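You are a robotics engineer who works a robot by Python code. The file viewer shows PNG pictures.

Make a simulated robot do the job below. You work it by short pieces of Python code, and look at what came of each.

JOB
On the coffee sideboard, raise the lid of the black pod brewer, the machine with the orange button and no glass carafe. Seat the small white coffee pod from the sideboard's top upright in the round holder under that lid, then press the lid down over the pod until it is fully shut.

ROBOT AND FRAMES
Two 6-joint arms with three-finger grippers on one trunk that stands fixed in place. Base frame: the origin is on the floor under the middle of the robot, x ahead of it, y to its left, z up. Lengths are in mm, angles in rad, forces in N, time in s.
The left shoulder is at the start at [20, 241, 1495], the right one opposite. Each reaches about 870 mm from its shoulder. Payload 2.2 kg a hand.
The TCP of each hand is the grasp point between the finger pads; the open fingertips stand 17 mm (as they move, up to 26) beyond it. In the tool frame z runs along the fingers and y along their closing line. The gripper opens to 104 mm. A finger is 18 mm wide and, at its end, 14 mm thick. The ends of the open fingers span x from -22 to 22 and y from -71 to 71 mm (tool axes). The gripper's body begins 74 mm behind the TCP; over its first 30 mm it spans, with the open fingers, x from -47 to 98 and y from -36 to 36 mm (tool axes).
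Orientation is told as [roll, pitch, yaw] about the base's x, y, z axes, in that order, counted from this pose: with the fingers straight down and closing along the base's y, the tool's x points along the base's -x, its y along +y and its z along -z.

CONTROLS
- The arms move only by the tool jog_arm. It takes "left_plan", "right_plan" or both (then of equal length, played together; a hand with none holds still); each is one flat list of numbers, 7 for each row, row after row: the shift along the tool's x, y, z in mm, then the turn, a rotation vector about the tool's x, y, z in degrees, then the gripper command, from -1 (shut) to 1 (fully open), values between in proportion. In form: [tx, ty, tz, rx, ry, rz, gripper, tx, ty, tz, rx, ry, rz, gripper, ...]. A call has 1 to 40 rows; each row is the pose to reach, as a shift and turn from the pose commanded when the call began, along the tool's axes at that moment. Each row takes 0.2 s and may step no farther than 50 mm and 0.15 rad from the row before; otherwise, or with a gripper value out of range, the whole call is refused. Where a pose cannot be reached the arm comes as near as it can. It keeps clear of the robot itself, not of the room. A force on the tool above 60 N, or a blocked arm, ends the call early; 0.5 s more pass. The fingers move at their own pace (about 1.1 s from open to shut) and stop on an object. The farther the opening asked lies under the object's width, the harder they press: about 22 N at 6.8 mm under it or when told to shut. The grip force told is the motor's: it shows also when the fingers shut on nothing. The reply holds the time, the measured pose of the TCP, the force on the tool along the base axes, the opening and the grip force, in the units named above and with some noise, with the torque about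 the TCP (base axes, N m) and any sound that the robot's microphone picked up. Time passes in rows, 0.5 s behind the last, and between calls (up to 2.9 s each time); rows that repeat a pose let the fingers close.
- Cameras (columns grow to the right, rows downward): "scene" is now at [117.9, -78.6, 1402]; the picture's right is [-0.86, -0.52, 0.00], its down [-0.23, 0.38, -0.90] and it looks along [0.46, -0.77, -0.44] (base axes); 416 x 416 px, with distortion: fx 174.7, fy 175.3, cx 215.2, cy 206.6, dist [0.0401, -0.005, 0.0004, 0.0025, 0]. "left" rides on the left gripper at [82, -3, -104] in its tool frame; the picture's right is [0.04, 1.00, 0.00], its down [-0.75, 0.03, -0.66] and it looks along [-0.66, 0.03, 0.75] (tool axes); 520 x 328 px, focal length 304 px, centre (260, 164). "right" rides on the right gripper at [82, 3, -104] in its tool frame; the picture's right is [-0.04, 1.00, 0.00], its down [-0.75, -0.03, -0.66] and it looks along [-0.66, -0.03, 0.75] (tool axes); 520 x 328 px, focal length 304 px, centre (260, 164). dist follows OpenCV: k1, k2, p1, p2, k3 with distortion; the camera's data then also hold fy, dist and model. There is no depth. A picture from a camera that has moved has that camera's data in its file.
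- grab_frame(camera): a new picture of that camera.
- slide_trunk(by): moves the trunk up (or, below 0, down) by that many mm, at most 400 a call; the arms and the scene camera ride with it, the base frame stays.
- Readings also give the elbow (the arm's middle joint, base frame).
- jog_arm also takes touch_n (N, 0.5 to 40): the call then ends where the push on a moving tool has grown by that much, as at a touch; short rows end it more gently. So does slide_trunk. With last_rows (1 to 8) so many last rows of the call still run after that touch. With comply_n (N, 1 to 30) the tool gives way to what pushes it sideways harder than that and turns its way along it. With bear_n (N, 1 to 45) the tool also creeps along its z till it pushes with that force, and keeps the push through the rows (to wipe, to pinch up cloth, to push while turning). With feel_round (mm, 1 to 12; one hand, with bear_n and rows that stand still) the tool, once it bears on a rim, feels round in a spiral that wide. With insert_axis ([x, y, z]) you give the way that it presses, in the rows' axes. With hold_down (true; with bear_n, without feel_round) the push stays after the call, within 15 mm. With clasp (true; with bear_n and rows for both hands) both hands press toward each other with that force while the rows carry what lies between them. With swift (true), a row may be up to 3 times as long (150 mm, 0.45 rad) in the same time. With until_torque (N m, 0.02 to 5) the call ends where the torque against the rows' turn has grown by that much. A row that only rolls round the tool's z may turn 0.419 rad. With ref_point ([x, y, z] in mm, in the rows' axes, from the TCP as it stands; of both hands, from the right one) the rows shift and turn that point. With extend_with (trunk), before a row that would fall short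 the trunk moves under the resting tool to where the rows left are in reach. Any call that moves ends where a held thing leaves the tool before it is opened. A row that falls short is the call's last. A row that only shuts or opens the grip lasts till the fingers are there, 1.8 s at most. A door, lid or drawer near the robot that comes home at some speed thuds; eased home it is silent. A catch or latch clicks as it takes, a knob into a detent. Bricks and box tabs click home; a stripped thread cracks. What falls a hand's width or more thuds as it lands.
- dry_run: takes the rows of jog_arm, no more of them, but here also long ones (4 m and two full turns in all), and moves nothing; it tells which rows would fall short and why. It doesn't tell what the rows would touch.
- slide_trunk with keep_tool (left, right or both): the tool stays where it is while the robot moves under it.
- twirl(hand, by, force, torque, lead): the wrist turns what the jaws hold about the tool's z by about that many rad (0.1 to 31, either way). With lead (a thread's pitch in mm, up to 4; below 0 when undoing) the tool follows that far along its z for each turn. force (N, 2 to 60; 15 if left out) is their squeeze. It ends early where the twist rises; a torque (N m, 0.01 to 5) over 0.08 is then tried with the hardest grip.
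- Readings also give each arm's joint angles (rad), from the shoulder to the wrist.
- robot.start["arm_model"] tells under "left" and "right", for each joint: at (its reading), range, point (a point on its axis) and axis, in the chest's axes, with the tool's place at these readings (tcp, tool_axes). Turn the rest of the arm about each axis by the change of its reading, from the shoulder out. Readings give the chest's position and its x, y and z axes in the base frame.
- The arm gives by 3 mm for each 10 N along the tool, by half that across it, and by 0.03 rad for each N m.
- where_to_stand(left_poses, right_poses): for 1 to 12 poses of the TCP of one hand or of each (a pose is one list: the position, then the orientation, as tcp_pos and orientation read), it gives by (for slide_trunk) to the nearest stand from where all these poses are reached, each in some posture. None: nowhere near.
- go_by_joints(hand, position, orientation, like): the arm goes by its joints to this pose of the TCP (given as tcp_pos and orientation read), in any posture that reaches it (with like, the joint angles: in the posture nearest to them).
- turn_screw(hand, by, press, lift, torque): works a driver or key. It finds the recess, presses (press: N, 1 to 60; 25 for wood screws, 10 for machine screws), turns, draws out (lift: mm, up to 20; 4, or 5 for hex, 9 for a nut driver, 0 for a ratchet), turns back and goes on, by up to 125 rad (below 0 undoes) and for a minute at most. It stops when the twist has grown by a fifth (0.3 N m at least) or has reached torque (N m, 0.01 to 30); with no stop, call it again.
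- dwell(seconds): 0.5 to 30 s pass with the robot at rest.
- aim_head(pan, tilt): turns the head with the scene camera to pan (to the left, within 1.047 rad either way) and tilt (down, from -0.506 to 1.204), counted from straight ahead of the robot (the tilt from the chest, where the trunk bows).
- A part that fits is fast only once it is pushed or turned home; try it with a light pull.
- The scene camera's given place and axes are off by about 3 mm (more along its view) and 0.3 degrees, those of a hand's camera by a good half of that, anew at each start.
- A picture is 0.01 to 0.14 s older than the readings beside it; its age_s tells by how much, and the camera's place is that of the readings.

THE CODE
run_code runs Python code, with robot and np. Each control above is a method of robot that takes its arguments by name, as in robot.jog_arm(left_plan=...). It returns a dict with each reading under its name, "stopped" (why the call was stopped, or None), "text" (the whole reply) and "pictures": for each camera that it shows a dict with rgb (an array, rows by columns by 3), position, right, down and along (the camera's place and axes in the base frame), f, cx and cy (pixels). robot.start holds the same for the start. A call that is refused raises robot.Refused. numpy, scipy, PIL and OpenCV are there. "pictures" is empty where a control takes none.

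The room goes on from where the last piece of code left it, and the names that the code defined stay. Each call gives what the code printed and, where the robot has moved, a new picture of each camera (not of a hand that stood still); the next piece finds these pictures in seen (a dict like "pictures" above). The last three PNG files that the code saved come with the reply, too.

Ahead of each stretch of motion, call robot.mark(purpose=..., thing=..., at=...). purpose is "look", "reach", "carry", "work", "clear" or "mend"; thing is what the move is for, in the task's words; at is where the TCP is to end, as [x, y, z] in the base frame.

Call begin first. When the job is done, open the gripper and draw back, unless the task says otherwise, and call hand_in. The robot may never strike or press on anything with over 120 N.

Request:
begin()

```text
The code runs in /workdir/runs/start0.
clock: 0.0
left_tcp_pos: [266.4, 331.7, 1418.7]
left_orientation: [-0.001, -0.001, 0.0]
left_force: [-0.2, -0.5, 0.8]
left_moment: [-0.03, 0.01, -0.01]
left_opening: 103.8
left_grasp_force: 0.1
left_joint angles: [0.173, 2.37, 0.0, 2.405, -0.853, 1.15, -2.539]
left_elbow: [8.0, 479.8, 1744.8]
right_tcp_pos: [365.3, -399.5, 1522.6]
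right_orientation: [0.001, 0.0, 0.0]
right_force: [0.2, 0.0, 0.4]
right_moment: [0.0, 0.0, 0.02]
right_opening: 103.9
right_grasp_force: 0.1
right_joint angles: [0.0, 2.557, 0.0, 1.84, 2.541, -1.346, 0.15]
right_elbow: [54.2, -429.5, 1781.9]
trunk travel left (down, up): [-686.0, 55.0]
chest position: [0.6, 1.0, 1494.4]
chest axes: [[1.0, -0.0002, -0.001], [0.0002, 1.0, 0.0], [0.001, 0.0, 1.0]]
head pan, tilt: [-1.026, 0.457]
at 0 s; pictures: scene, right, left
```

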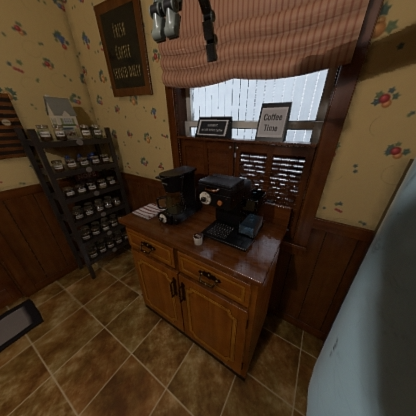

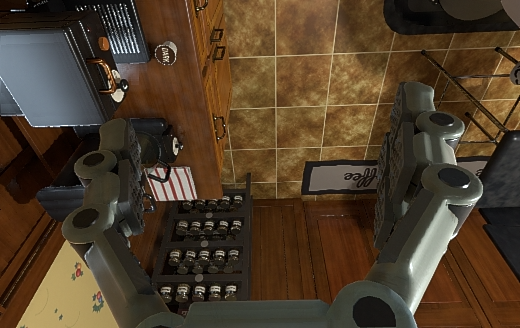

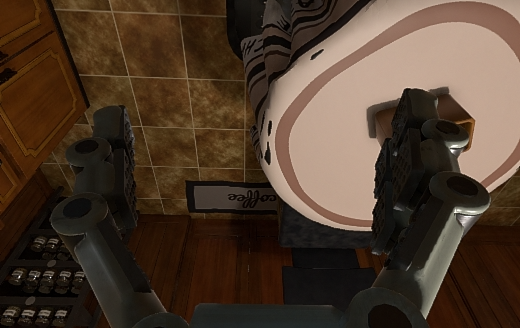

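```python
import numpy as np, cv2
from PIL import Image
s=robot.start
print(s.keys())
for k,v in s['pictures'].items():
    print(k,{a:(b if a!='rgb' else b.shape) for a,b in v.items()})
print(s['arm_model'])
def save(p,name,box=None,sc=3,gam=1.0):
    im=p['rgb']
    if box is not None:
        im=im[box[1]:box[3],box[0]:box[2]]
    im=(255*(im/255.)**gam).astype(np.uint8)
    im=cv2.resize(im,None,fx=sc,fy=sc,interpolation=cv2.INTER_CUBIC)
    Image.fromarray(im).save(name)
P0=s['pictures']
save(P0['scene'],'a.png',(130,150,300,290),6,0.6)
save(P0['right'],'b.png',(0,0,240,200),5,0.7)
```

```text
dict_keys(['stopped', 'text', 'clock', 'left_tcp_pos', 'left_orientation', 'left_force', 'left_moment', 'left_opening', 'left_grasp_force', 'left_joint angles', 'left_elbow', 'right_tcp_pos', 'right_orientation', 'right_force', 'right_moment', 'right_opening', 'right_grasp_force', 'right_joint angles', 'right_elbow', 'trunk travel left (down, up)', 'chest position', 'chest axes', 'head pan, tilt', 'pictures', 'arm_model'])
scene {'position': array([ 117.9,  -78.6, 1402. ]), 'right': array([-8.557e-01, -5.175e-01,  2.000e-04]), 'down': array([-0.2289,  0.3782, -0.897 ]), 'along': array([ 0.4641, -0.7676, -0.442 ]), 'f': 174.7, 'cx': 215.2, 'cy': 206.6, 'fy': 175.3, 'dist': array([ 0.0401, -0.005 ,  0.0004,  0.0025,  0.    ]), 'model': 'radial', 'age_s': 0.053, 'rgb': (416, 416, 3)}
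right {'position': array([ 283.2, -396.8, 1624.8]), 'right': array([3.870e-02, 9.992e-01, 3.000e-04]), 'down': array([ 0.7535, -0.0293,  0.6567]), 'along': array([ 0.6563, -0.0252, -0.7541]), 'f': 303.7, 'cx': 260.0, 'cy': 164.0, 'age_s': 0.033, 'rgb': (328, 520, 3)}
left {'position': array([ 184.7,  327.4, 1521. ]), 'right': array([-4.030e-02,  9.992e-01,  8.000e-04]), 'down': array([0.7541, 0.0299, 0.656 ]), 'along': array([ 0.6554,  0.0269, -0.7547]), 'f': 303.7, 'cx': 260.0, 'cy': 164.0, 'age_s': 0.021, 'rgb': (328, 520, 3)}
{'left': {'at': [0.17244, 2.36963, 0.0, 2.40576, -0.85259, 1.14982, -2.53928], 'range': [[-1.15192, 2.96706], [-0.40143, 2.56563], [0.0, 0.0], [0.03491, 2.51327], [-2.86234, 2.86234], [-2.00713, 2.00713], [-3.00197, 3.00197]], 'point': [[19.7, 170.2, 0.3], [19.7, 241.2, 0.3], [7.0, 313.0, 72.9], [7.4, 480.6, 247.7], [103.4, 442.4, 224.7], [265.5, 331.0, 136.8], [265.6, 331.0, 81.8]], 'axis': [[0.0, -1.0, 0.0], [0.9851, 0.0, 0.1718], [0.0, 0.0, 0.0], [0.1199, 0.7166, -0.6872], [-0.7525, 0.5171, 0.4079], [0.5665, 0.8241, 0.0005], [-0.0009, 0.0, 1.0]], 'slides': [False, False, False, False, False, False, False], 'tcp': [265.7, 331.0, -75.4], 'tool_axes': [[-1.0, 0.0, -0.0009], [0.0, 1.0, 0.0], [0.0009, 0.0, -1.0]]}, 'right': {'at': [0.00017, 2.55778, 0.0, 1.8394, 2.5412, -1.34635, 0.1501], 'range': [[-1.15192, 2.96706], [-0.40143, 2.56563], [0.0, 0.0], [0.03491, 2.51327], [-2.86234, 2.86234], [-2.00713, 2.00713], [-3.00197, 3.00197]], 'point': [[19.7, -170.2, 0.2], [19.7, -241.2, 0.2], [19.7, -298.0, 86.1], [50.0, -430.4, 286.6], [155.8, -431.7, 288.7], [363.5, -400.2, 241.0], [363.6, -400.2, 186.0]], 'axis': [[0.0, -1.0, 0.0], [-1.0, 0.0, -0.0004], [0.0, 0.0, 0.0], [-0.0002, 0.8343, 0.5513], [0.9642, 0.1463, -0.2211], [0.15, -0.9887, -0.0003], [0.0014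, 0.0005, -1.0]], 'slides': [False, False, False, False, False, False, False], 'tcp': [363.8, -400.1, 28.9], 'tool_axes': [[-1.0, -0.0005, -0.0014], [-0.0005, 1.0, 0.0005], [0.0014, 0.0005, -1.0]]}}
at 0 s; pictures: a.png, b.png
```

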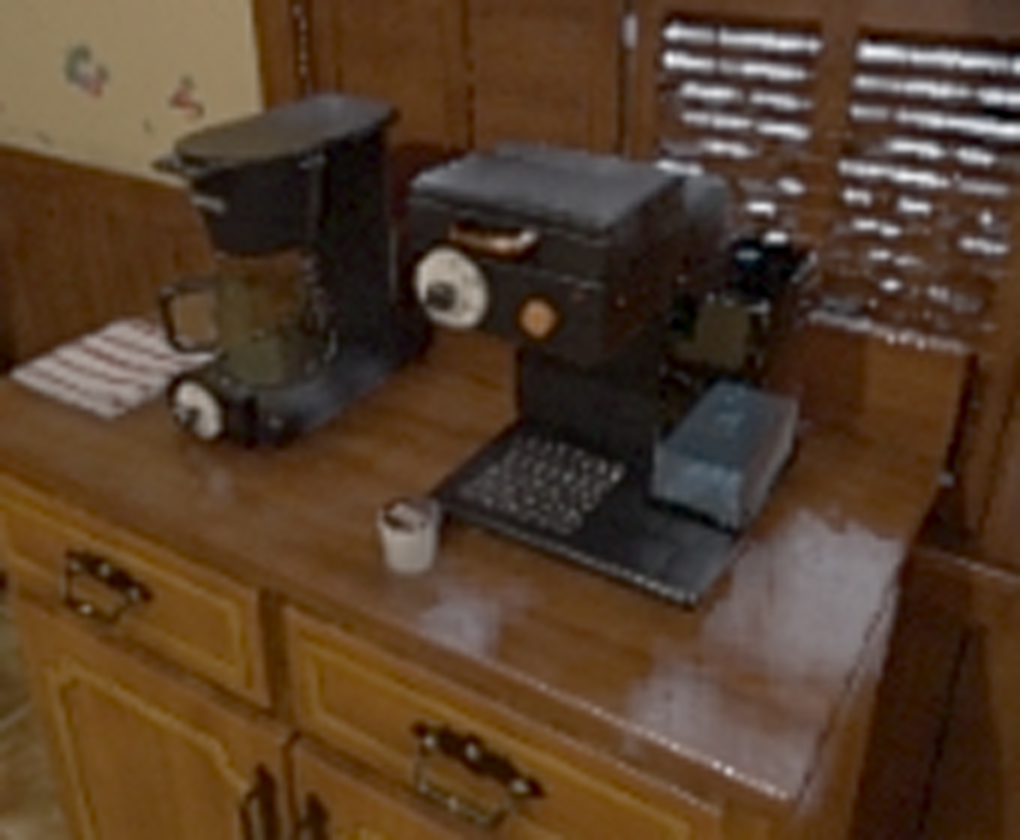

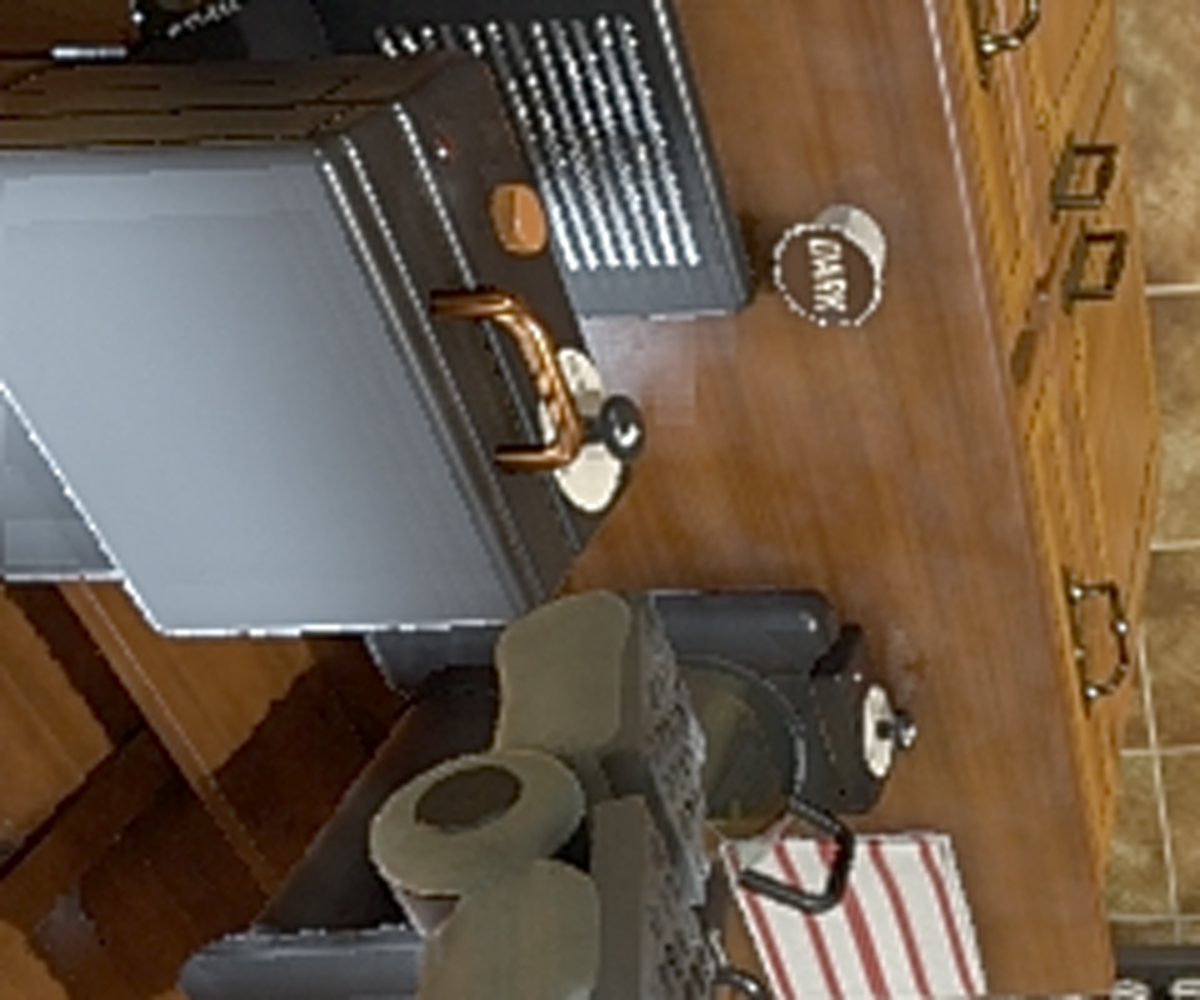

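```python
from scipy.spatial.transform import Rotation as Rot
def avg(cam,n=6):
    ps=[robot.grab_frame(camera=cam)['pictures'][cam] for i in range(n)]
    p=dict(ps[-1]); p['rgb']=np.mean([q['rgb'].astype(float) for q in ps],0)
    for k in ('position','right','down','along'): p[k]=np.mean([q[k] for q in ps],0)
    return p
def ray(p,uv):
    K=np.array([[p['f'],0,p['cx']],[0,p.get('fy',p['f']),p['cy']],[0,0,1]])
    d=p.get('dist',None)
    xy=cv2.undistortPoints(np.array([[uv]],float),K,None if d is None else np.array(d,float))[0,0]
    v=p['right']*xy[0]+p['down']*xy[1]+p['along']
    return np.array(p['position']),v/np.linalg.norm(v)
def proj(p,X):
    X=np.atleast_2d(np.array(X,float))-p['position']
    c=np.stack([X@p['right'],X@p['down'],X@p['along']],1)
    K=np.array([[p['f'],0,p['cx']],[0,p.get('fy',p['f']),p['cy']],[0,0,1]])
    d=p.get('dist',None)
    return cv2.projectPoints(c,np.zeros(3),np.zeros(3),K,None if d is None else np.array(d,float))[0][:,0]
def tri(*obs):
    A=np.zeros((3,3));b=np.zeros(3);R=[]
    for p,uv in obs:
        o,v=ray(p,uv);M=np.eye(3)-np.outer(v,v);A+=M;b+=M@o;R.append((o,M))
    X=np.linalg.solve(A,b)
    return X.round(1),[round(float(np.linalg.norm(M@(X-o))),1) for o,M in R]
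def onz(p,uv,z):
    o,v=ray(p,uv);return (o+v*(z-o[2])/v[2]).round(1)
def save(p,name,box=None,sc=3,gam=1.0,grid=0,pts=None):
    im=p['rgb']
    if box is None: box=(0,0,im.shape[1],im.shape[0])
    im=im[box[1]:box[3],box[0]:box[2]]
    im=(255*np.clip(im/255.,0,1)**gam).astype(np.uint8)
    im=cv2.resize(im,None,fx=sc,fy=sc,interpolation=cv2.INTER_CUBIC)
    f=lambda u,v:(int(round((u-box[0]+.5)*sc-.5)),int(round((v-box[1]+.5)*sc-.5)))
    if grid:
        for u in range((box[0]//grid+1)*grid,box[2],grid):
            x=f(u,0)[0];cv2.line(im,(x,0),(x,8),(0,255,0),1);cv2.putText(im,str(u),(x-12,22),0,0.4,(0,255,0),1)
            for v in range((box[1]//grid+1)*grid,box[3],grid): cv2.circle(im,f(u,v),1,(0,255,0),-1)
        for v in range((box[1]//grid+1)*grid,box[3],grid):
            y=f(0,v)[1];cv2.line(im,(0,y),(8,y),(0,255,0),1);cv2.putText(im,str(v),(10,y+4),0,0.4,(0,255,0),1)
    if pts is not None:
        for u,v in pts: cv2.circle(im,f(u,v),3,(255,0,255),1)
    Image.fromarray(im).save(name)
S0=avg('scene',10);R0=avg('right',8)
save(S0,'a.png',(180,160,280,260),10,0.55,10)
save(R0,'b.png',(0,0,190,140),7,0.7,10)
```

```text
at 0 s; pictures: a.png, b.png
```

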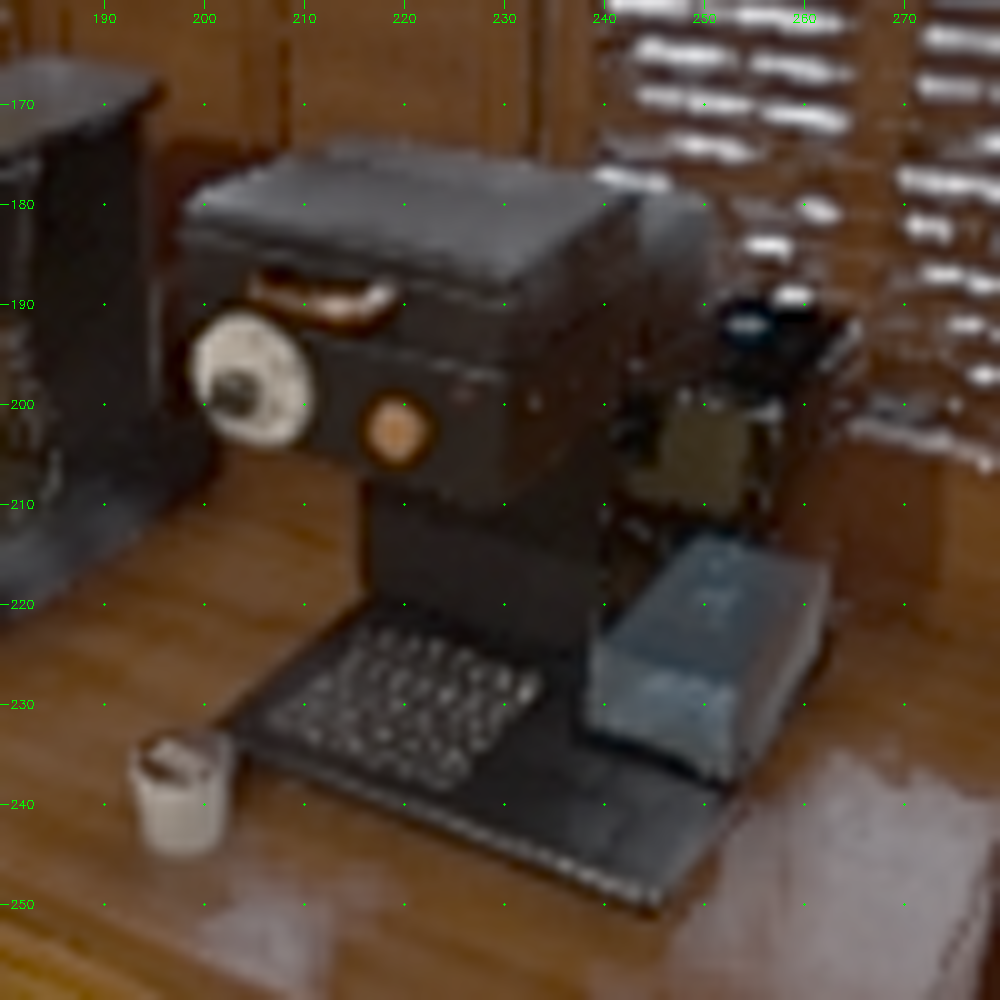

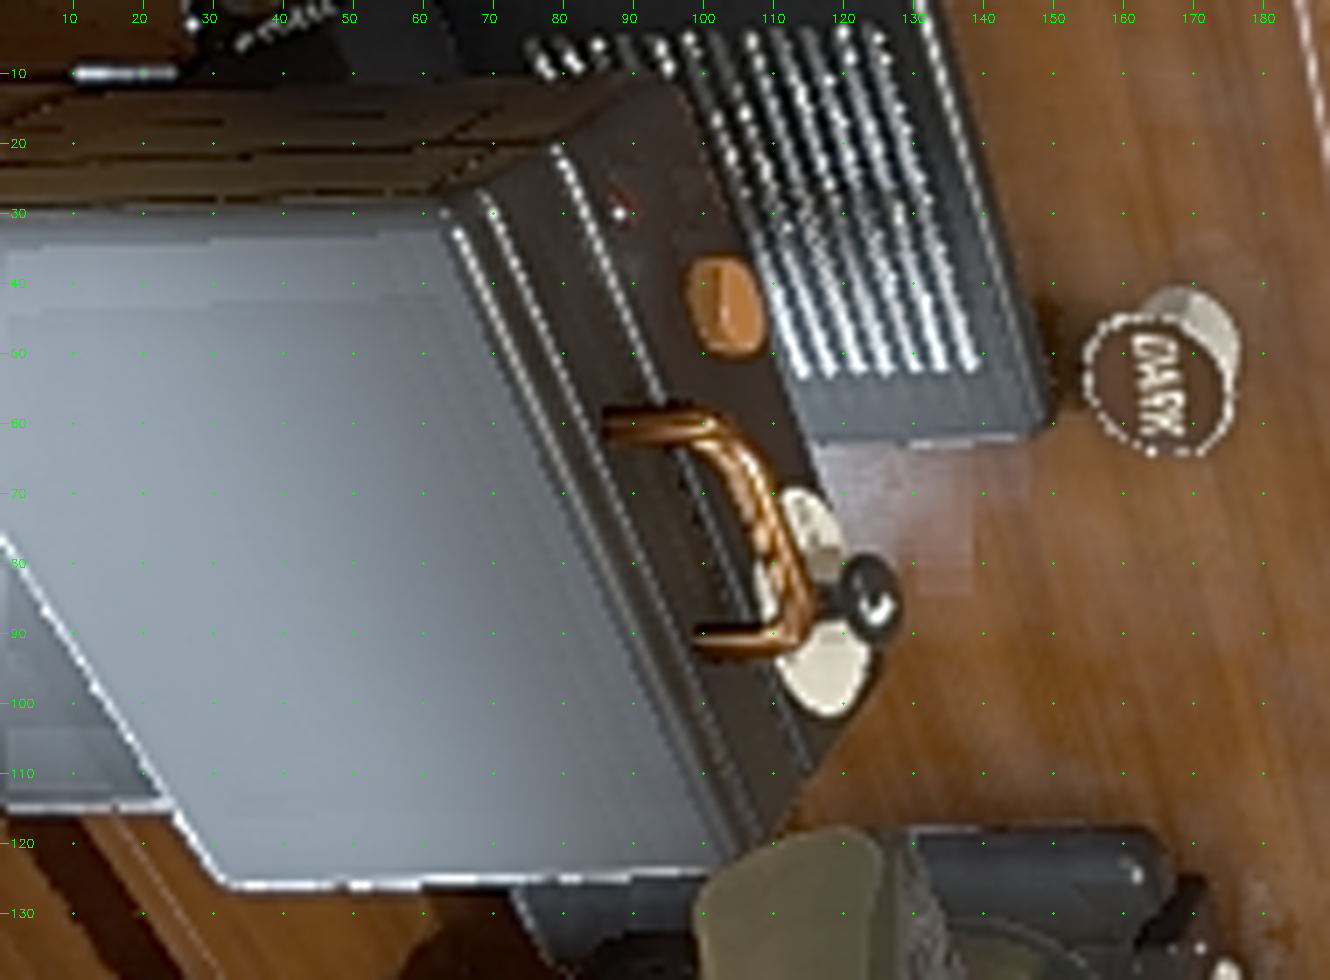

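```python
for n,a,b in [('podtop',(197.8,235.5),(165.3,54.5)),('button',(219.2,202.8),(105,43)),('knob',(202.6,199),(124.5,85)),
 ('lid corner near',(231,187.3),(63,30)),('lid seam corner',(229.5,197.3),(79,20.5)),('lid back far',(211,173.5),(32,126)),
 ('handle root near',(219,188),(86,60.3)),('handle root far',(207.5,186.5),(99,91.3)),('handle mid',(210.5,190),(110,75)),
 ('tray corner',(201.5,232),(148,61)),('led',(226,198.5),(88,29.5)),('podbottom',(198,243),(168.5,48.5))]:
    print(n,tri((S0,a),(R0,b)))
for z in (1130,):
  for uv in [(63,30),(0,30),(32,126),(100,124),(0,77),(102,120)]: print(uv,onz(R0,uv,z))
```

```text
podtop (array([ 555.4, -636.2,  898.7]), [0.9, 0.9])
button (array([ 462.1, -678.4, 1079.9]), [1.7, 1.7])
knob (array([ 541.8, -668.2, 1083.6]), [0.7, 0.7])
lid corner near (array([ 416.4, -695.1, 1154.4]), [1.6, 1.6])
lid seam corner (array([ 416.8, -689.2, 1111.8]), [0.0, 0.0])
lid back far (array([ 587.7, -826.3, 1155.9]), [6.5, 6.5])
handle root near (array([ 467.2, -685.5, 1144.8]), [1.0, 1.0])
handle root far (array([ 525.9, -688.2, 1139.7]), [0.4, 0.4])
handle mid (array([ 494.9, -659.6, 1139. ]), [2.2, 2.2])
tray corner (array([ 574.9, -690.5,  880.5]), [3.0, 3.0])
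led (array([ 432.1, -685.1, 1104.5]), [0.9, 0.9])
podbottom (array([ 559.5, -640.5,  849. ]), [0.5, 0.5])
(63, 30) [ 424.8 -709.8 1130. ]
(0, 30) [ 421. -808. 1130.]
(32, 126) [ 598.5 -853.3 1130. ]
(100, 124) [ 599.  -719.2 1130. ]
(0, 77) [ 497.  -854.7 1130. ]
(102, 120) [ 590.2 -711.8 1130. ]
at 0 s; pictures: none, as the robot has not moved
```

```python
from scipy.optimize import least_squares
AM=s['arm_model']['right']
R00=np.diag([-1.,1,-1])
def o2R(o): return Rot.from_euler('xyz',o).as_matrix()@R00
def R2o(R): return Rot.from_matrix(R@R00).as_euler('xyz')
def fk(q,chest=np.array([.6,1,1494.4]),CA=np.eye(3),full=False):
    R=np.eye(3);t=np.zeros(3);pts=[]
    for i in range(7):
        p=np.array(AM['point'][i]);pts.append(R@p+t)
        if i==2: continue
        Ri=Rot.from_rotvec(np.array(AM['axis'][i])*(q[i]-AM['at'][i])).as_matrix()
        t=t+R@(p-Ri@p);R=R@Ri
    P=CA@(R@np.array(AM['tcp'])+t)+chest;RR=CA@R@np.array(AM['tool_axes']).T
    if full: return P,RR,np.array(pts)@CA.T+chest
    return P,RR
lo=np.array([r[0] for r in AM['range']]);hi=np.array([r[1] for r in AM['range']]);idx=[0,1,3,4,5,6]
def ik(P,R,q0,chest,CA=np.eye(3)):
    def f(x):
        q=np.zeros(7);q[idx]=x;p,r=fk(q,chest,CA)
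        return np.r_[p-P,200*Rot.from_matrix(r@R.T).as_rotvec()]
    x0=np.clip(np.array(q0)[idx],lo[idx]+1e-4,hi[idx]-1e-4)
    r=least_squares(f,x0,bounds=(lo[idx],hi[idx]));q=np.zeros(7);q[idx]=r.x
    return q,np.linalg.norm(r.fun)
def Rzx(z,x):
    z=np.array(z,float);z/=np.linalg.norm(z);x=np.array(x,float);x-=z*(x@z);x/=np.linalg.norm(x)
    return np.stack([x,np.cross(z,x),z],1)
d2r=np.pi/180
def zdir(pitch,yaw): # pitch below horizontal, yaw from -y toward +x
    return np.array([np.cos(pitch*d2r)*np.sin(yaw*d2r),-np.cos(pitch*d2r)*np.cos(yaw*d2r),-np.sin(pitch*d2r)])
def pose(P,R): return [float(v) for v in list(P)+list(R2o(R))]
for n,P,R in [('pod down',(556,-637,900),Rzx((0,0,-1),(0,1,0))),('holder down',(500,-760,1150),Rzx((0,0,-1),(0,1,0))),
  ('pod 60',(556,-637,900),Rzx(zdir(60,45),(0,0,1))),('holder 60',(500,-760,1150),Rzx(zdir(60,45),(0,0,1))),
  ('handle',(496,-660,1140),Rzx(zdir(20,0),(-1,0,0))),('handle+',(496,-660,1140),Rzx(zdir(20,0),(1,0,0))),
  ('open45',(496,-850,1285),Rzx(zdir(45,0),(-1,0,0))),('open80',(496,-850,1285),Rzx(zdir(80,0),(-1,0,0)))]:
    print(n,robot.where_to_stand(right_poses=[pose(P,R)])['text'])
save(R0,'a.png',None,2,0.6)
save(avg('left',4),'b.png',None,2,0.6)
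save(S0,'c.png',None,3,0.6,50)
```

```text
pod down by: None
holder down by: None
pod 60 by: -400.0
holder 60 by: -100.0
handle by: -200.0
handle+ by: -200.0
open45 by: None
open80 by: None
at 0 s; pictures: scene, a.png, b.png, c.png
```

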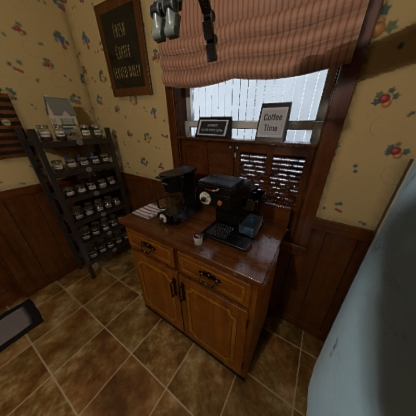

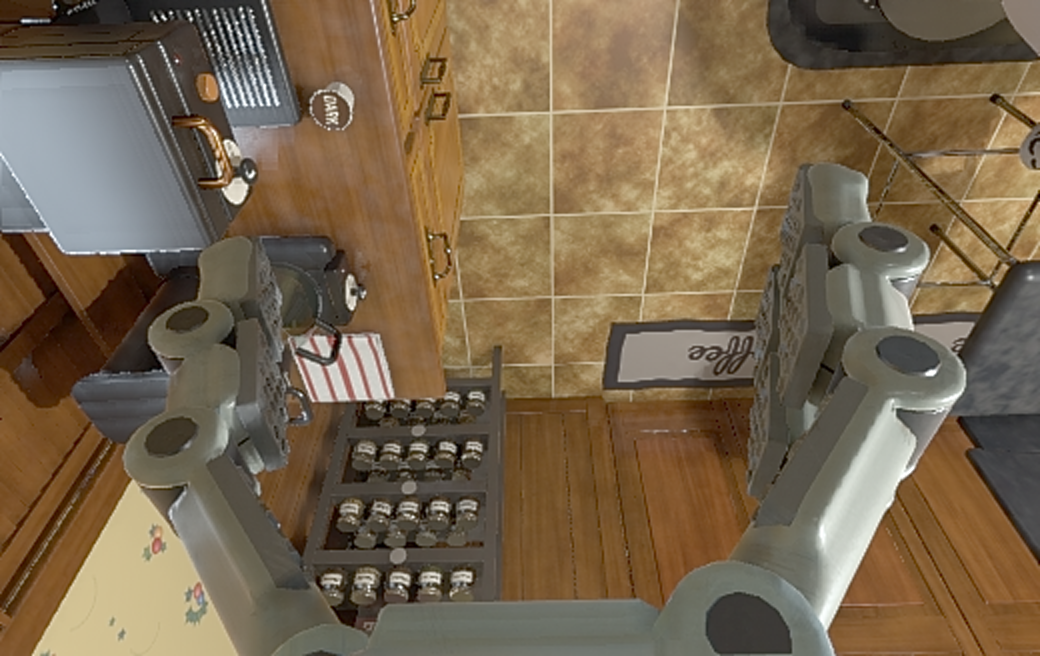

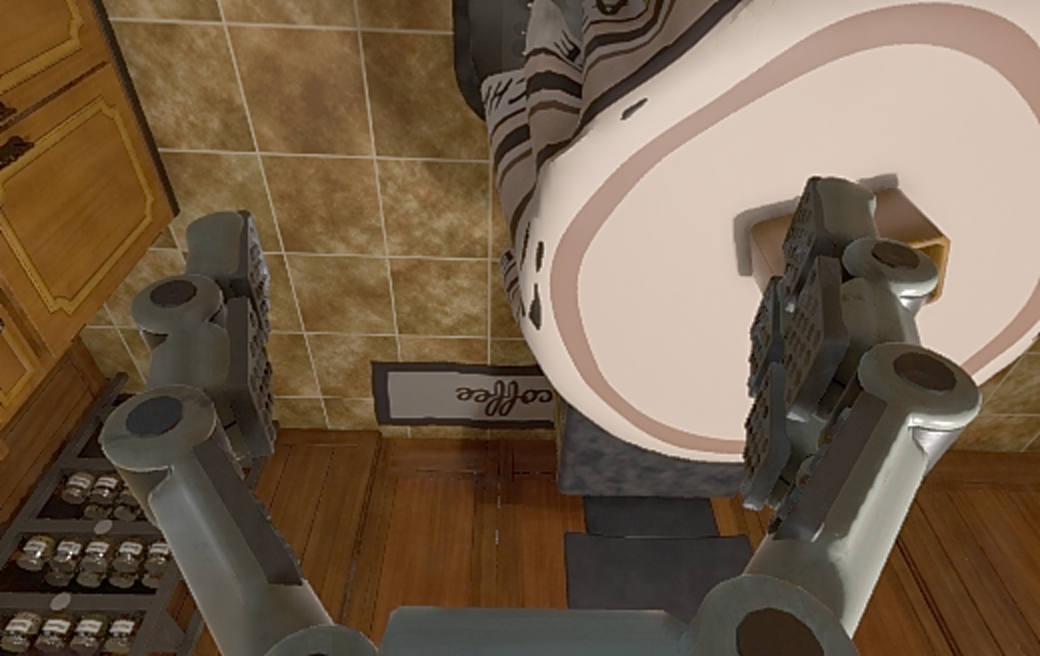

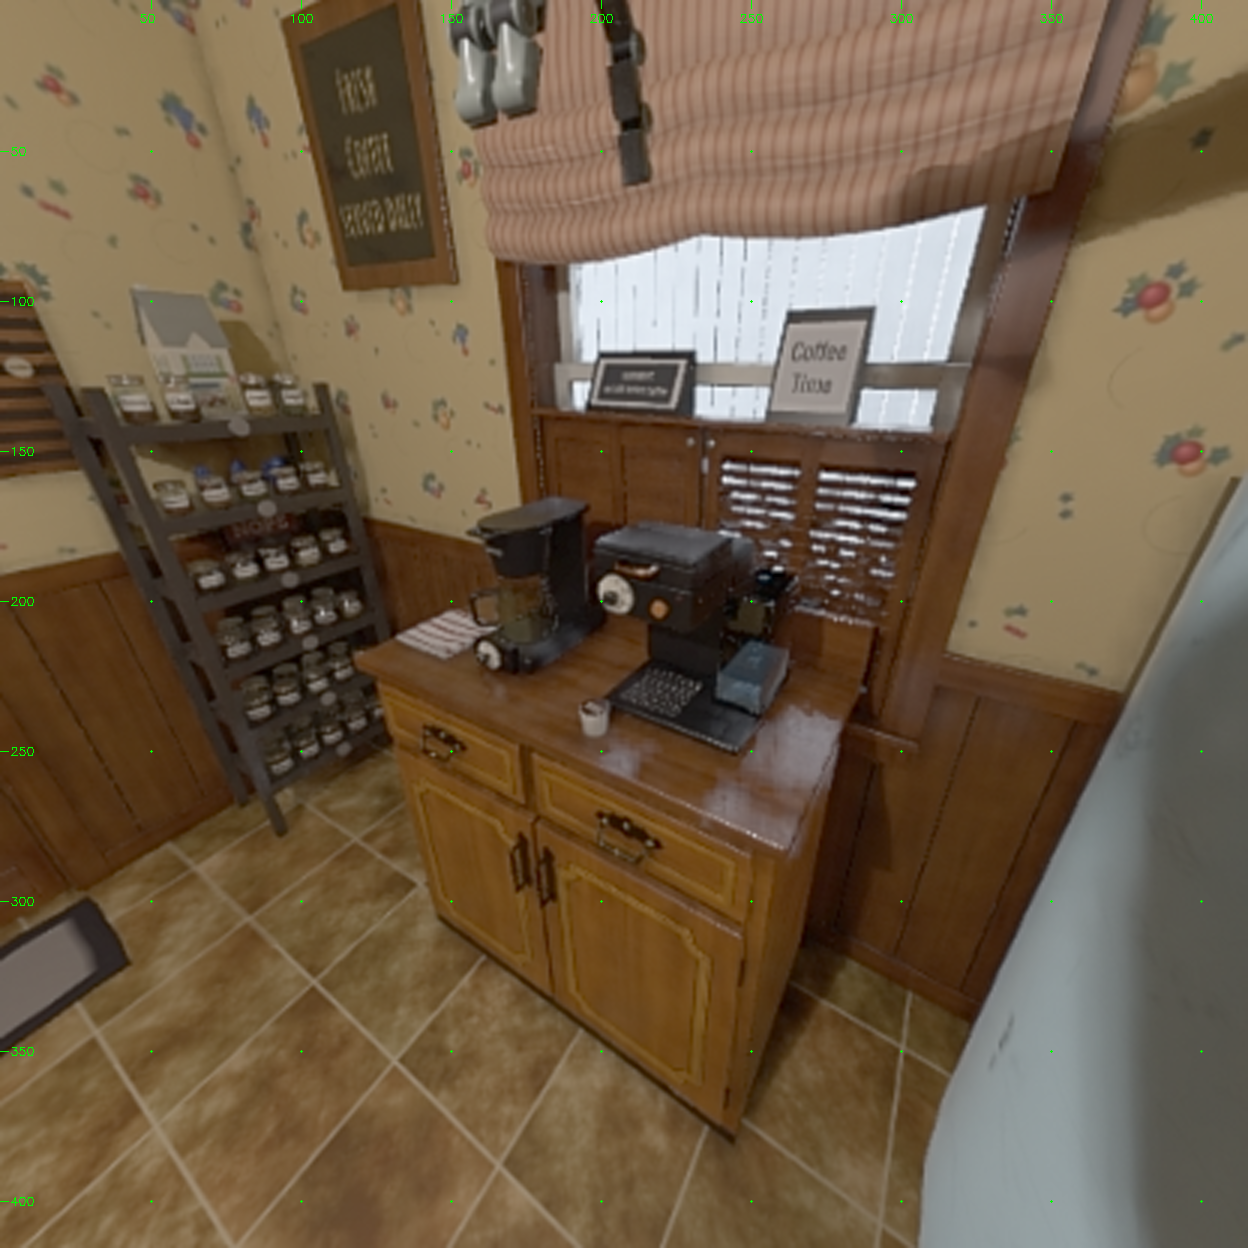

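```python
np.set_printoptions(suppress=True,precision=2,linewidth=160)
rng=np.random.default_rng(0)
def allik(P,R,cz,n=25):
    out=[];ch=np.array([.6,1,cz])
    for i in range(n):
        q,e=ik(P,R,rng.uniform(lo,hi),ch)
        if e<0.5 and not any(np.abs(q-o).max()<0.02 for o in out): out.append(q)
    return [(q,fk(q,ch,full=True)[2][3]) for q in out]
def Rh(pitch,yaw,sx):
    R=Rzx(zdir(0,yaw),(sx,0,0))
    return Rot.from_rotvec([pitch*d2r,0,0]).as_matrix()@R
print(Rh(30,0,1))
for cz in (1250,):
  for n,P,R in [('h+',(496,-660,1140),Rh(0,10,1)),('h-',(496,-660,1140),Rh(0,10,-1)),('o+',(496,-850,1285),Rh(30,10,1)),('o-',(496,-850,1285),Rh(30,10,-1)),
     ('pod45',(556,-637,897),Rzx(zdir(45,45),(0,0,1))),('pod45b',(556,-637,897),Rzx(zdir(45,45),(0,0,-1))),('hold45',(500,-760,1150),Rzx(zdir(45,30),(0,0,1))),('hold45b',(500,-760,1150),Rzx(zdir(45,30),(0,0,-1)))]:
    print(n,cz)
    for q,e in allik(np.array(P,float),R,cz): print('   ',q,e.round(0))
print(s['right_joint angles'])
```

```text
[[ 1.    0.    0.  ]
 [ 0.   -0.5  -0.87]
 [ 0.    0.87 -0.5 ]]
h+ 1250
    [-0.94  2.51  0.    1.62 -2.35  1.5   0.98] [ 262. -443. 1389.]
    [-0.94  2.51  0.    1.62  0.8  -1.5  -2.16] [ 262. -443. 1390.]
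    [ 0.45  0.63  0.    1.62  2.28  1.45 -0.49] [ 167. -443. 1013.]
    [ 0.45  0.63  0.    1.62 -0.86 -1.45  2.65] [ 167. -443. 1013.]
h- 1250
    [0.45 0.63 0.   1.62 2.28 1.45 2.65] [ 167. -443. 1013.]
    [-0.94  2.51  0.    1.62  0.8  -1.5   0.98] [ 262. -443. 1390.]
    [ 0.45  0.63  0.    1.62 -0.86 -1.45 -0.49] [ 167. -443. 1013.]
o+ 1250
    [ 1.32  0.83  0.    0.82 -0.38 -1.33  2.23] [ 252. -494. 1223.]
    [-0.71  2.31  0.    0.82 -1.6   0.88 -0.18] [ 194. -494. 1406.]
    [-0.71  2.31  0.    0.82  1.54 -0.88  2.96] [ 194. -494. 1406.]
    [ 1.32  0.83  0.    0.82  2.76  1.33 -0.92] [ 252. -494. 1223.]
o- 1250
    [ 1.32  0.83  0.    0.82 -0.38 -1.33 -0.92] [ 252. -494. 1223.]
    [-0.71  2.31  0.    0.82 -1.6   0.88  2.96] [ 194. -494. 1406.]
    [-0.71  2.31  0.    0.82  1.54 -0.88 -0.18] [ 194. -494. 1406.]
    [1.32 0.83 0.   0.82 2.76 1.33 2.22] [ 252. -494. 1223.]
pod45 1250
    [ 0.36  0.71  0.    1.33  0.18 -1.11 -2.44] [ 141. -463. 1016.]
pod45b 1250
    [ 0.36  0.71  0.    1.33  0.18 -1.11  0.7 ] [ 141. -463. 1016.]
hold45 1250
    [ 0.77  1.01  0.    1.29 -2.82  1.54  0.61] [ 169. -531. 1140.]
    [-0.52  2.13  0.    1.29 -1.7   0.78  1.26] [ 137. -531. 1393.]
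    [-0.52  2.13  0.    1.29  1.44 -0.78 -1.88] [ 137. -531. 1393.]
    [ 0.76  1.01  0.    1.29  0.32 -1.54 -2.53] [ 168. -531. 1140.]
hold45b 1250
    [ 0.76  1.01  0.    1.29  0.32 -1.54  0.61] [ 168. -531. 1140.]
    [-0.52  2.13  0.    1.29  1.44 -0.78  1.26] [ 137. -531. 1393.]
    [ 0.77  1.01  0.    1.29 -2.82  1.54 -2.53] [ 169. -531. 1140.]
[0.0, 2.557, 0.0, 1.84, 2.541, -1.346, 0.15]
at 0 s; pictures: none, as the robot has not moved
```

```python
for cz in (1494,1380):
  ch=np.array([.6,1,cz]);print('cz',cz)
  L=[('h+',(496,-660,1140),Rh(0,20,1))]+[('o+%d'%p,(496,-850,1285),Rh(p,20,1)) for p in (30,45,55)]
  L+=[('pod%d,%d'%(p,y),(556,-637,897),Rzx(zdir(p,y),(0,0,1))) for p in (30,45,60) for y in (10,30,50)]
  L+=[('hold%d,%d'%(p,y),(500,-760,1140),Rzx(zdir(p,y),(0,0,1))) for p in (20,35,50) for y in (0,20,40)]
  for n,P,R in L:
    print(n, *[q[idx] for q,e in sorted(allik(np.array(P,float),R,cz,16),key=lambda a:(round(a[0][1],1),a[0][5]))])
```

```text
cz 1494
h+ [0.23 0.47 1.19 1.97 1.06 0.13]
o+30 [ 0.55  0.96  1.03  0.01 -0.98  2.66] [-1.08  2.18  1.03  0.9  -0.53 -2.45] [-1.08  2.18  1.03 -2.24  0.53  0.69]
o+45 [ 0.72  0.98  0.89  0.26 -1.09  2.48] [-1.06  2.17  0.89 -1.43  0.41 -0.03]
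o+55 [ 0.9   0.96  0.71  0.34 -1.15  2.35] [ 0.91  0.96  0.71 -2.8   1.15 -0.79] [-1.13  2.18  0.71 -0.73  0.5  -0.62]
pod30,10
pod30,30
pod30,50
pod45,10
pod45,30
pod45,50
pod60,10
pod60,30
pod60,50
hold20,0 [ 0.66  0.56  0.69 -0.81 -1.13 -1.59] [0.66 0.56 0.69 2.33 1.13 1.55]
hold20,20 [ 0.34  0.69  1.07 -0.53 -0.93 -1.77] [0.34 0.69 1.07 2.61 0.93 1.38]
hold20,40 [ 0.13  0.85  1.19 -0.29 -0.61 -1.86] [0.13 0.85 1.19 2.85 0.61 1.28]
hold35,0 [ 0.68  0.62  0.76 -0.45 -1.2  -1.81] [0.68 0.62 0.76 2.69 1.2  1.33]
hold35,20 [ 0.4   0.75  1.08 -0.14 -1.05 -2.03]
hold35,40 [ 0.21  0.9   1.18  0.2  -0.78 -2.27]
hold50,0 [ 0.79  0.68  0.67 -0.17 -1.26 -1.98]
hold50,20 [ 0.54  0.79  0.95  0.13 -1.17 -2.25]
hold50,40 [ 0.39  0.9   1.05  0.46 -1.   -2.58] [ 0.39  0.9   1.04 -2.68  1.    0.56]
cz 1380
h+ [ 0.2   0.61  1.53 -0.9  -1.2   2.96] [ 0.21  0.61  1.53  2.24  1.2  -0.18]
o+30 [ 0.75  1.02  1.1   0.07 -1.17  2.48] [-0.72  2.12  1.1   1.06 -0.66 -2.87] [-0.73  2.12  1.1  -2.08  0.66  0.27]
o+45 [ 0.98  0.99  0.91  0.19 -1.29  2.34] [-0.76  2.16  0.91  1.75 -0.62  2.87] [-0.76  2.16  0.91 -1.39  0.62 -0.27]
o+55 [ 1.21  0.95  0.68  0.18 -1.34  2.24] [-0.87  2.19  0.68  2.29 -0.73  2.48]
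pod30,10
pod30,30 [ 0.44  0.42  0.83 -0.67 -0.75 -1.77] [0.44 0.42 0.83 2.47 0.75 1.37]
pod30,50 [ 0.28  0.53  0.96 -0.32 -0.46 -2.14] [0.28 0.53 0.96 2.82 0.46 1.  ]
pod45,10 [ 0.77  0.4   0.43 -0.53 -0.96 -1.73] [0.77 0.4  0.43 2.61 0.96 1.41]
pod45,30 [ 0.5   0.48  0.83 -0.23 -0.88 -2.12]
pod45,50 [ 0.37  0.57  0.95  0.13 -0.7  -2.55]
pod60,10
pod60,30 [ 0.66  0.52  0.65  0.05 -0.99 -2.37]
pod60,50 [ 0.56  0.59  0.76  0.32 -0.92 -2.79] [ 0.56  0.59  0.76 -2.82  0.92  0.35]
hold20,0 [ 0.62  0.66  1.06 -0.63 -1.35 -1.87] [0.62 0.66 1.06 2.51 1.35 1.28]
hold20,20 [ 0.34  0.84  1.34 -0.29 -1.16 -1.95] [0.34 0.84 1.34 2.85 1.16 1.19] [-1.11  2.3   1.34  0.65 -0.92 -0.64]
hold20,40 [ 0.06  1.1   1.45  0.01 -0.83 -1.92] [-0.95  2.04  1.45  0.1  -0.77 -0.63]
hold35,0 [ 0.71  0.71  1.04 -0.34 -1.45 -1.99] [0.71 0.71 1.04 2.8  1.45 1.15]
hold35,20 [ 0.45  0.89  1.29  0.01 -1.29 -2.14] [-1.    2.25  1.29  0.99 -0.71 -1.02] [-1.    2.25  1.29 -2.15  0.71  2.12]
hold35,40 [ 0.2   1.11  1.39  0.4  -0.99 -2.26] [ 0.2   1.11  1.39 -2.75  0.99  0.88] [-0.83  2.03  1.39  0.59 -0.52 -1.14]
hold50,0 [ 0.84  0.75  0.92 -0.12 -1.53 -2.1 ]
hold50,20 [ 0.63  0.89  1.14  0.21 -1.42 -2.32] [-0.98  2.25  1.14  1.63 -0.61 -1.63] [-0.98  2.25  1.14 -1.52  0.61  1.51]
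hold50,40 [ 0.46  1.04  1.22  0.56 -1.24 -2.57] [ 0.46  1.04  1.22 -2.58  1.24  0.57] [-0.85  2.1   1.22  1.54 -0.43 -1.98] [-0.85  2.1   1.22 -1.6   0.43  1.16]
at 0 s; pictures: none, as the robot has not moved
```

```python
ch=np.array([.6,1,1374.])
Rg=Rh(0,20,-1);H0=np.array([496,-660,1140.])
Ppre=H0-110*Rg[:,2]
qpre,e=ik(Ppre,Rg,[.2,.6,0,1.5,-.9,-1.2,-.2],ch);print(Ppre,qpre,e)
q0=np.array(s['right_joint angles'])
for t in np.linspace(0,1,11):
    P,R,pts=fk(q0+(qpre-q0)*t,ch,full=True);print(P.round(),R[:,2],pts[3].round(),pts[5].round())
print(R2o(Rg))
for uv in [(262,283),(119,219),(289,225)]: print(onz(S0,uv,853))
L0=P0['left']
for z in (750,900,1050): print(z,[onz(L0,uv,z) for uv in [(265,130),(370,110),(450,90),(370,230)]])
```

```text
[ 458.38 -556.63 1140.  ] [ 0.09  0.42  0.    1.84 -1.05 -1.35 -0.34] 8.104339011273327e-12
[ 364. -399. 1403.] [ 0.  0. -1.] [  51. -430. 1660.] [ 364. -399. 1615.]
[ 378. -474. 1369.] [ 0.07 -0.13 -0.99] [  49. -486. 1614.] [ 362. -447. 1578.]
[ 397. -538. 1331.] [ 0.17 -0.25 -0.95] [  48. -531. 1556.] [ 362. -485. 1533.]
[ 418. -590. 1291.] [ 0.27 -0.37 -0.89] [  48. -563. 1491.] [ 362. -512. 1480.]
[ 439. -627. 1253.] [ 0.36 -0.47 -0.8 ] [  49. -581. 1420.] [ 363. -527. 1423.]
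[ 457. -650. 1218.] [ 0.43 -0.58 -0.69] [  52. -582. 1347.] [ 365. -528. 1365.]
[ 471. -659. 1188.] [ 0.48 -0.67 -0.56] [  56. -568. 1275.] [ 368. -517. 1307.]
[ 478. -653. 1164.] [ 0.5  -0.76 -0.42] [  61. -539. 1208.] [ 372. -492. 1253.]
[ 478. -633. 1147.] [ 0.48 -0.83 -0.28] [  66. -497. 1149.] [ 377. -457. 1206.]
[ 471. -601. 1139.] [ 0.42 -0.9  -0.14] [  72. -442. 1100.] [ 381. -411. 1168.]
[ 458. -557. 1140.] [ 0.34 -0.94  0.  ] [  78. -379. 1064.] [ 386. -357. 1140.]
[-1.57  0.    0.35]
[ 210.3 -570.   853. ]
[1113.6 -577.   853. ]
[  202.7 -1047.7   853. ]
750 [array([715.7, 364.6, 750. ]), array([633.2, 666.8, 750. ]), array([561.3, 871.2, 750. ]), array([1198.7,  825.5,  750. ])]
900 [array([612.4, 357.4, 900. ]), array([546. , 600.8, 900. ]), array([488. , 765.4, 900. ]), array([1001.4,  728.6,  900. ])]
1050 [array([ 509.1,  350.2, 1050. ]), array([ 458.7,  534.8, 1050. ]), array([ 414.7,  659.6, 1050. ]), array([ 804.1,  631.7, 1050. ])]
at 0 s; pictures: none, as the robot has not moved
```

```python
Ppre=H0-120*Rg[:,2]
Pw=Ppre+[0,0,130]
ch=np.array([.6,1,1494.4])
qpre,e=ik(Pw,Rg,qpre,ch);print(qpre,e)
robot.mark(purpose="reach",thing="lid of the black pod brewer",at=[float(v) for v in H0])
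last=robot.go_by_joints(hand="right",position=[float(v) for v in Pw],orientation=[float(v) for v in R2o(Rg)],like=[float(v) for v in qpre])
print(last['text'])
R1=avg('right',6)
save(R1,'a.png',None,2,0.6,20)
```

```text
[ 0.09  0.4   0.    1.88 -1.06 -1.36 -0.38] 3.499093137839309e-13
Traceback (most recent call last):
  File "code8", line 7, in <module>
    last=robot.go_by_joints(hand="right",position=[float(v) for v in Pw],orientation=[float(v) for v in R2o(Rg)],like=[float(v) for v in qpre])
Refused: it found no way there; nothing moved
at 0 s; pictures: scene
```

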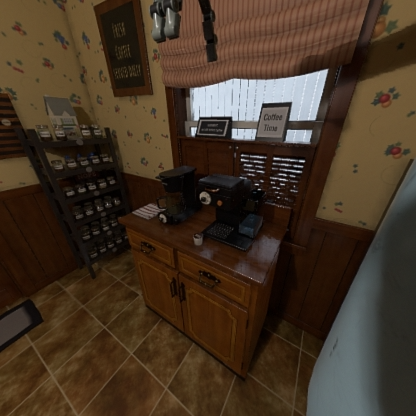

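```python
def swing(q0,q1,ch):
    Ps=np.array([fk(q0+(q1-q0)*t,ch)[0] for t in np.linspace(0,1,31)])
    a,b=Ps[0],Ps[-1];u=(b-a)/np.linalg.norm(b-a)
    t=np.clip((Ps-a)@u,0,np.linalg.norm(b-a))
    d=np.linalg.norm(Ps-a-np.outer(t,u),axis=1)
    d2=np.linalg.norm(Ps-a-np.outer(np.linspace(0,1,31),b-a),axis=1)
    return d.max().round(),d2.max().round(),Ps[:,2].min().round(),Ps[Ps[:,1].argmin()].round()
for back in (120,80):
 for pit,yaw in [(0,20),(15,20),(0,35),(20,45)]:
  for up in (130,90):
    R=Rh(pit,yaw,-1);P=H0-back*Rg[:,2]+[0,0,up]
    q,e=ik(P,R,qpre,ch);print(back,pit,yaw,up,q[idx],swing(q0,q,ch))
def rows_from(P0_,R0_,poses):
    out=[]
    for P,R,g in poses:
        out+=list(R0_.T@(np.array(P)-P0_))+list(Rot.from_matrix(R0_.T@R).as_rotvec()/d2r)+[g]
    return [float(v) for v in out]
Pc=np.array(s['right_tcp_pos']);Rc=o2R(s['right_orientation'])
print(robot.dry_run(right_plan=rows_from(Pc,Rc,[(Pw,Rg,1)]))['text'])
```

```text
120 0 20 130 [ 0.09  0.4   1.88 -1.06 -1.36 -0.38] (np.float64(116.0), np.float64(186.0), np.float64(1266.0), array([ 472., -648., 1307.]))
120 0 20 90 [ 0.06  0.36  1.79 -1.13 -1.31 -0.27] (np.float64(143.0), np.float64(199.0), np.float64(1229.0), array([ 469., -666., 1291.]))
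120 15 20 130 [ 0.14  0.48  1.97 -0.74 -1.55 -0.42] (np.float64(95.0), np.float64(156.0), np.float64(1269.0), array([ 457., -621., 1310.]))
120 15 20 90 [ 0.09  0.44  1.89 -0.79 -1.47 -0.34] (np.float64(113.0), np.float64(164.0), np.float64(1230.0), array([ 458., -632., 1291.]))
120 0 35 130 [-0.08  0.59  2.   -0.85 -1.22 -0.29] (np.float64(85.0), np.float64(161.0), np.float64(1266.0), array([ 470., -615., 1299.]))
120 0 35 90 [-0.11  0.52  1.91 -0.95 -1.14 -0.21] (np.float64(112.0), np.float64(172.0), np.float64(1230.0), array([ 473., -633., 1284.]))
120 20 45 130 [-0.21  0.98  2.14 -0.31 -1.26  0.05] (np.float64(61.0), np.float64(120.0), np.float64(1267.0), array([ 445., -580., 1297.]))
120 20 45 90 [-0.22  0.85  2.06 -0.42 -1.16  0.02] (np.float64(73.0), np.float64(128.0), np.float64(1230.0), array([ 455., -589., 1275.]))
80 0 20 130 [ 0.12  0.5   1.79 -0.98 -1.34 -0.32] (np.float64(113.0), np.float64(179.0), np.float64(1270.0), array([ 473., -675., 1318.]))
80 0 20 90 [ 0.1   0.45  1.7  -1.05 -1.29 -0.22] (np.float64(141.0), np.float64(193.0), np.float64(1230.0), array([ 470., -693., 1300.]))
80 15 20 130 [ 0.17  0.58  1.87 -0.64 -1.51 -0.36] (np.float64(92.0), np.float64(147.0), np.float64(1270.0), array([ 465., -646., 1312.]))
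80 15 20 90 [ 0.13  0.53  1.8  -0.7  -1.43 -0.29] (np.float64(111.0), np.float64(157.0), np.float64(1230.0), array([ 466., -658., 1289.]))
80 0 35 130 [-0.06  0.69  1.91 -0.78 -1.19 -0.22] (np.float64(82.0), np.float64(152.0), np.float64(1270.0), array([ 479., -643., 1305.]))
80 0 35 90 [-0.07  0.62  1.82 -0.88 -1.11 -0.15] (np.float64(111.0), np.float64(166.0), np.float64(1230.0), array([ 478., -661., 1296.]))
80 20 45 130 [-0.21  1.09  2.03 -0.25 -1.17  0.13] (np.float64(55.0), np.float64(110.0), np.float64(1270.0), array([ 465., -607., 1295.]))
80 20 45 90 [-0.2   0.94  1.96 -0.36 -1.09  0.09] (np.float64(71.0), np.float64(119.0), np.float64(1230.0), array([ 470., -616., 1278.]))
right hand would fall short: row 1 (row 1: joint 2 at its end (1 is at the shoulder); short by 286.0 mm and 1.501 rad; another posture of the arm reaches the last pose; with extend_with the robot looks for a place from which the rows are in reach)
at 0 s; pictures: scene
```

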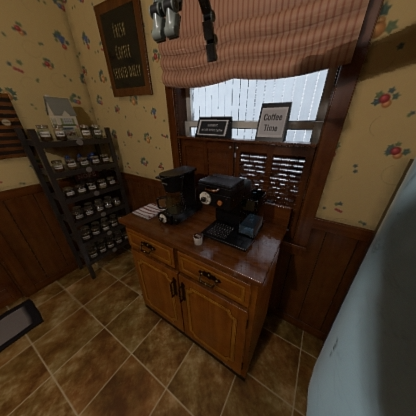

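```python
robot.mark(purpose="reach",thing="lid of the black pod brewer",at=[float(v) for v in H0])
last=robot.slide_trunk(by=-120)
print(last['text'])
R1=avg('right',6);S1=avg('scene',10)
save(S1,'a.png',(180,170,280,270),10,0.55,10)
save(R1,'b.png',(0,0,260,200),5,0.7,10)
```

```text
clock: 2.0
left_tcp_pos: [266.7, 331.3, 1300.3]
left_orientation: [-0.001, -0.001, 0.0]
left_force: [0.3, -0.4, -0.7]
left_moment: [0.07, -0.02, 0.0]
left_opening: 103.8
left_grasp_force: 0.0
left_joint angles: [0.188, 2.361, 0.0, 2.41, -0.855, 1.159, -2.532]
left_elbow: [6.0, 484.3, 1619.8]
right_tcp_pos: [363.6, -399.7, 1402.0]
right_orientation: [0.001, 0.0, 0.0]
right_force: [-0.6, -0.9, -0.1]
right_moment: [0.0, 0.0, 0.02]
right_opening: 103.9
right_grasp_force: 0.0
right_joint angles: [0.014, 2.553, 0.0, 1.845, 2.536, -1.349, 0.154]
right_elbow: [52.7, -433.0, 1659.6]
trunk travel left (down, up): [-566.0, 175.0]
chest position: [1.4, -0.7, 1374.3]
chest axes: [[1.0, 0.0, -0.0078], [0.0, 1.0, 0.0], [0.0078, 0.0, 1.0]]
head pan, tilt: [-1.026, 0.457]
at 2 s; pictures: scene, right, left, a.png, b.png
```

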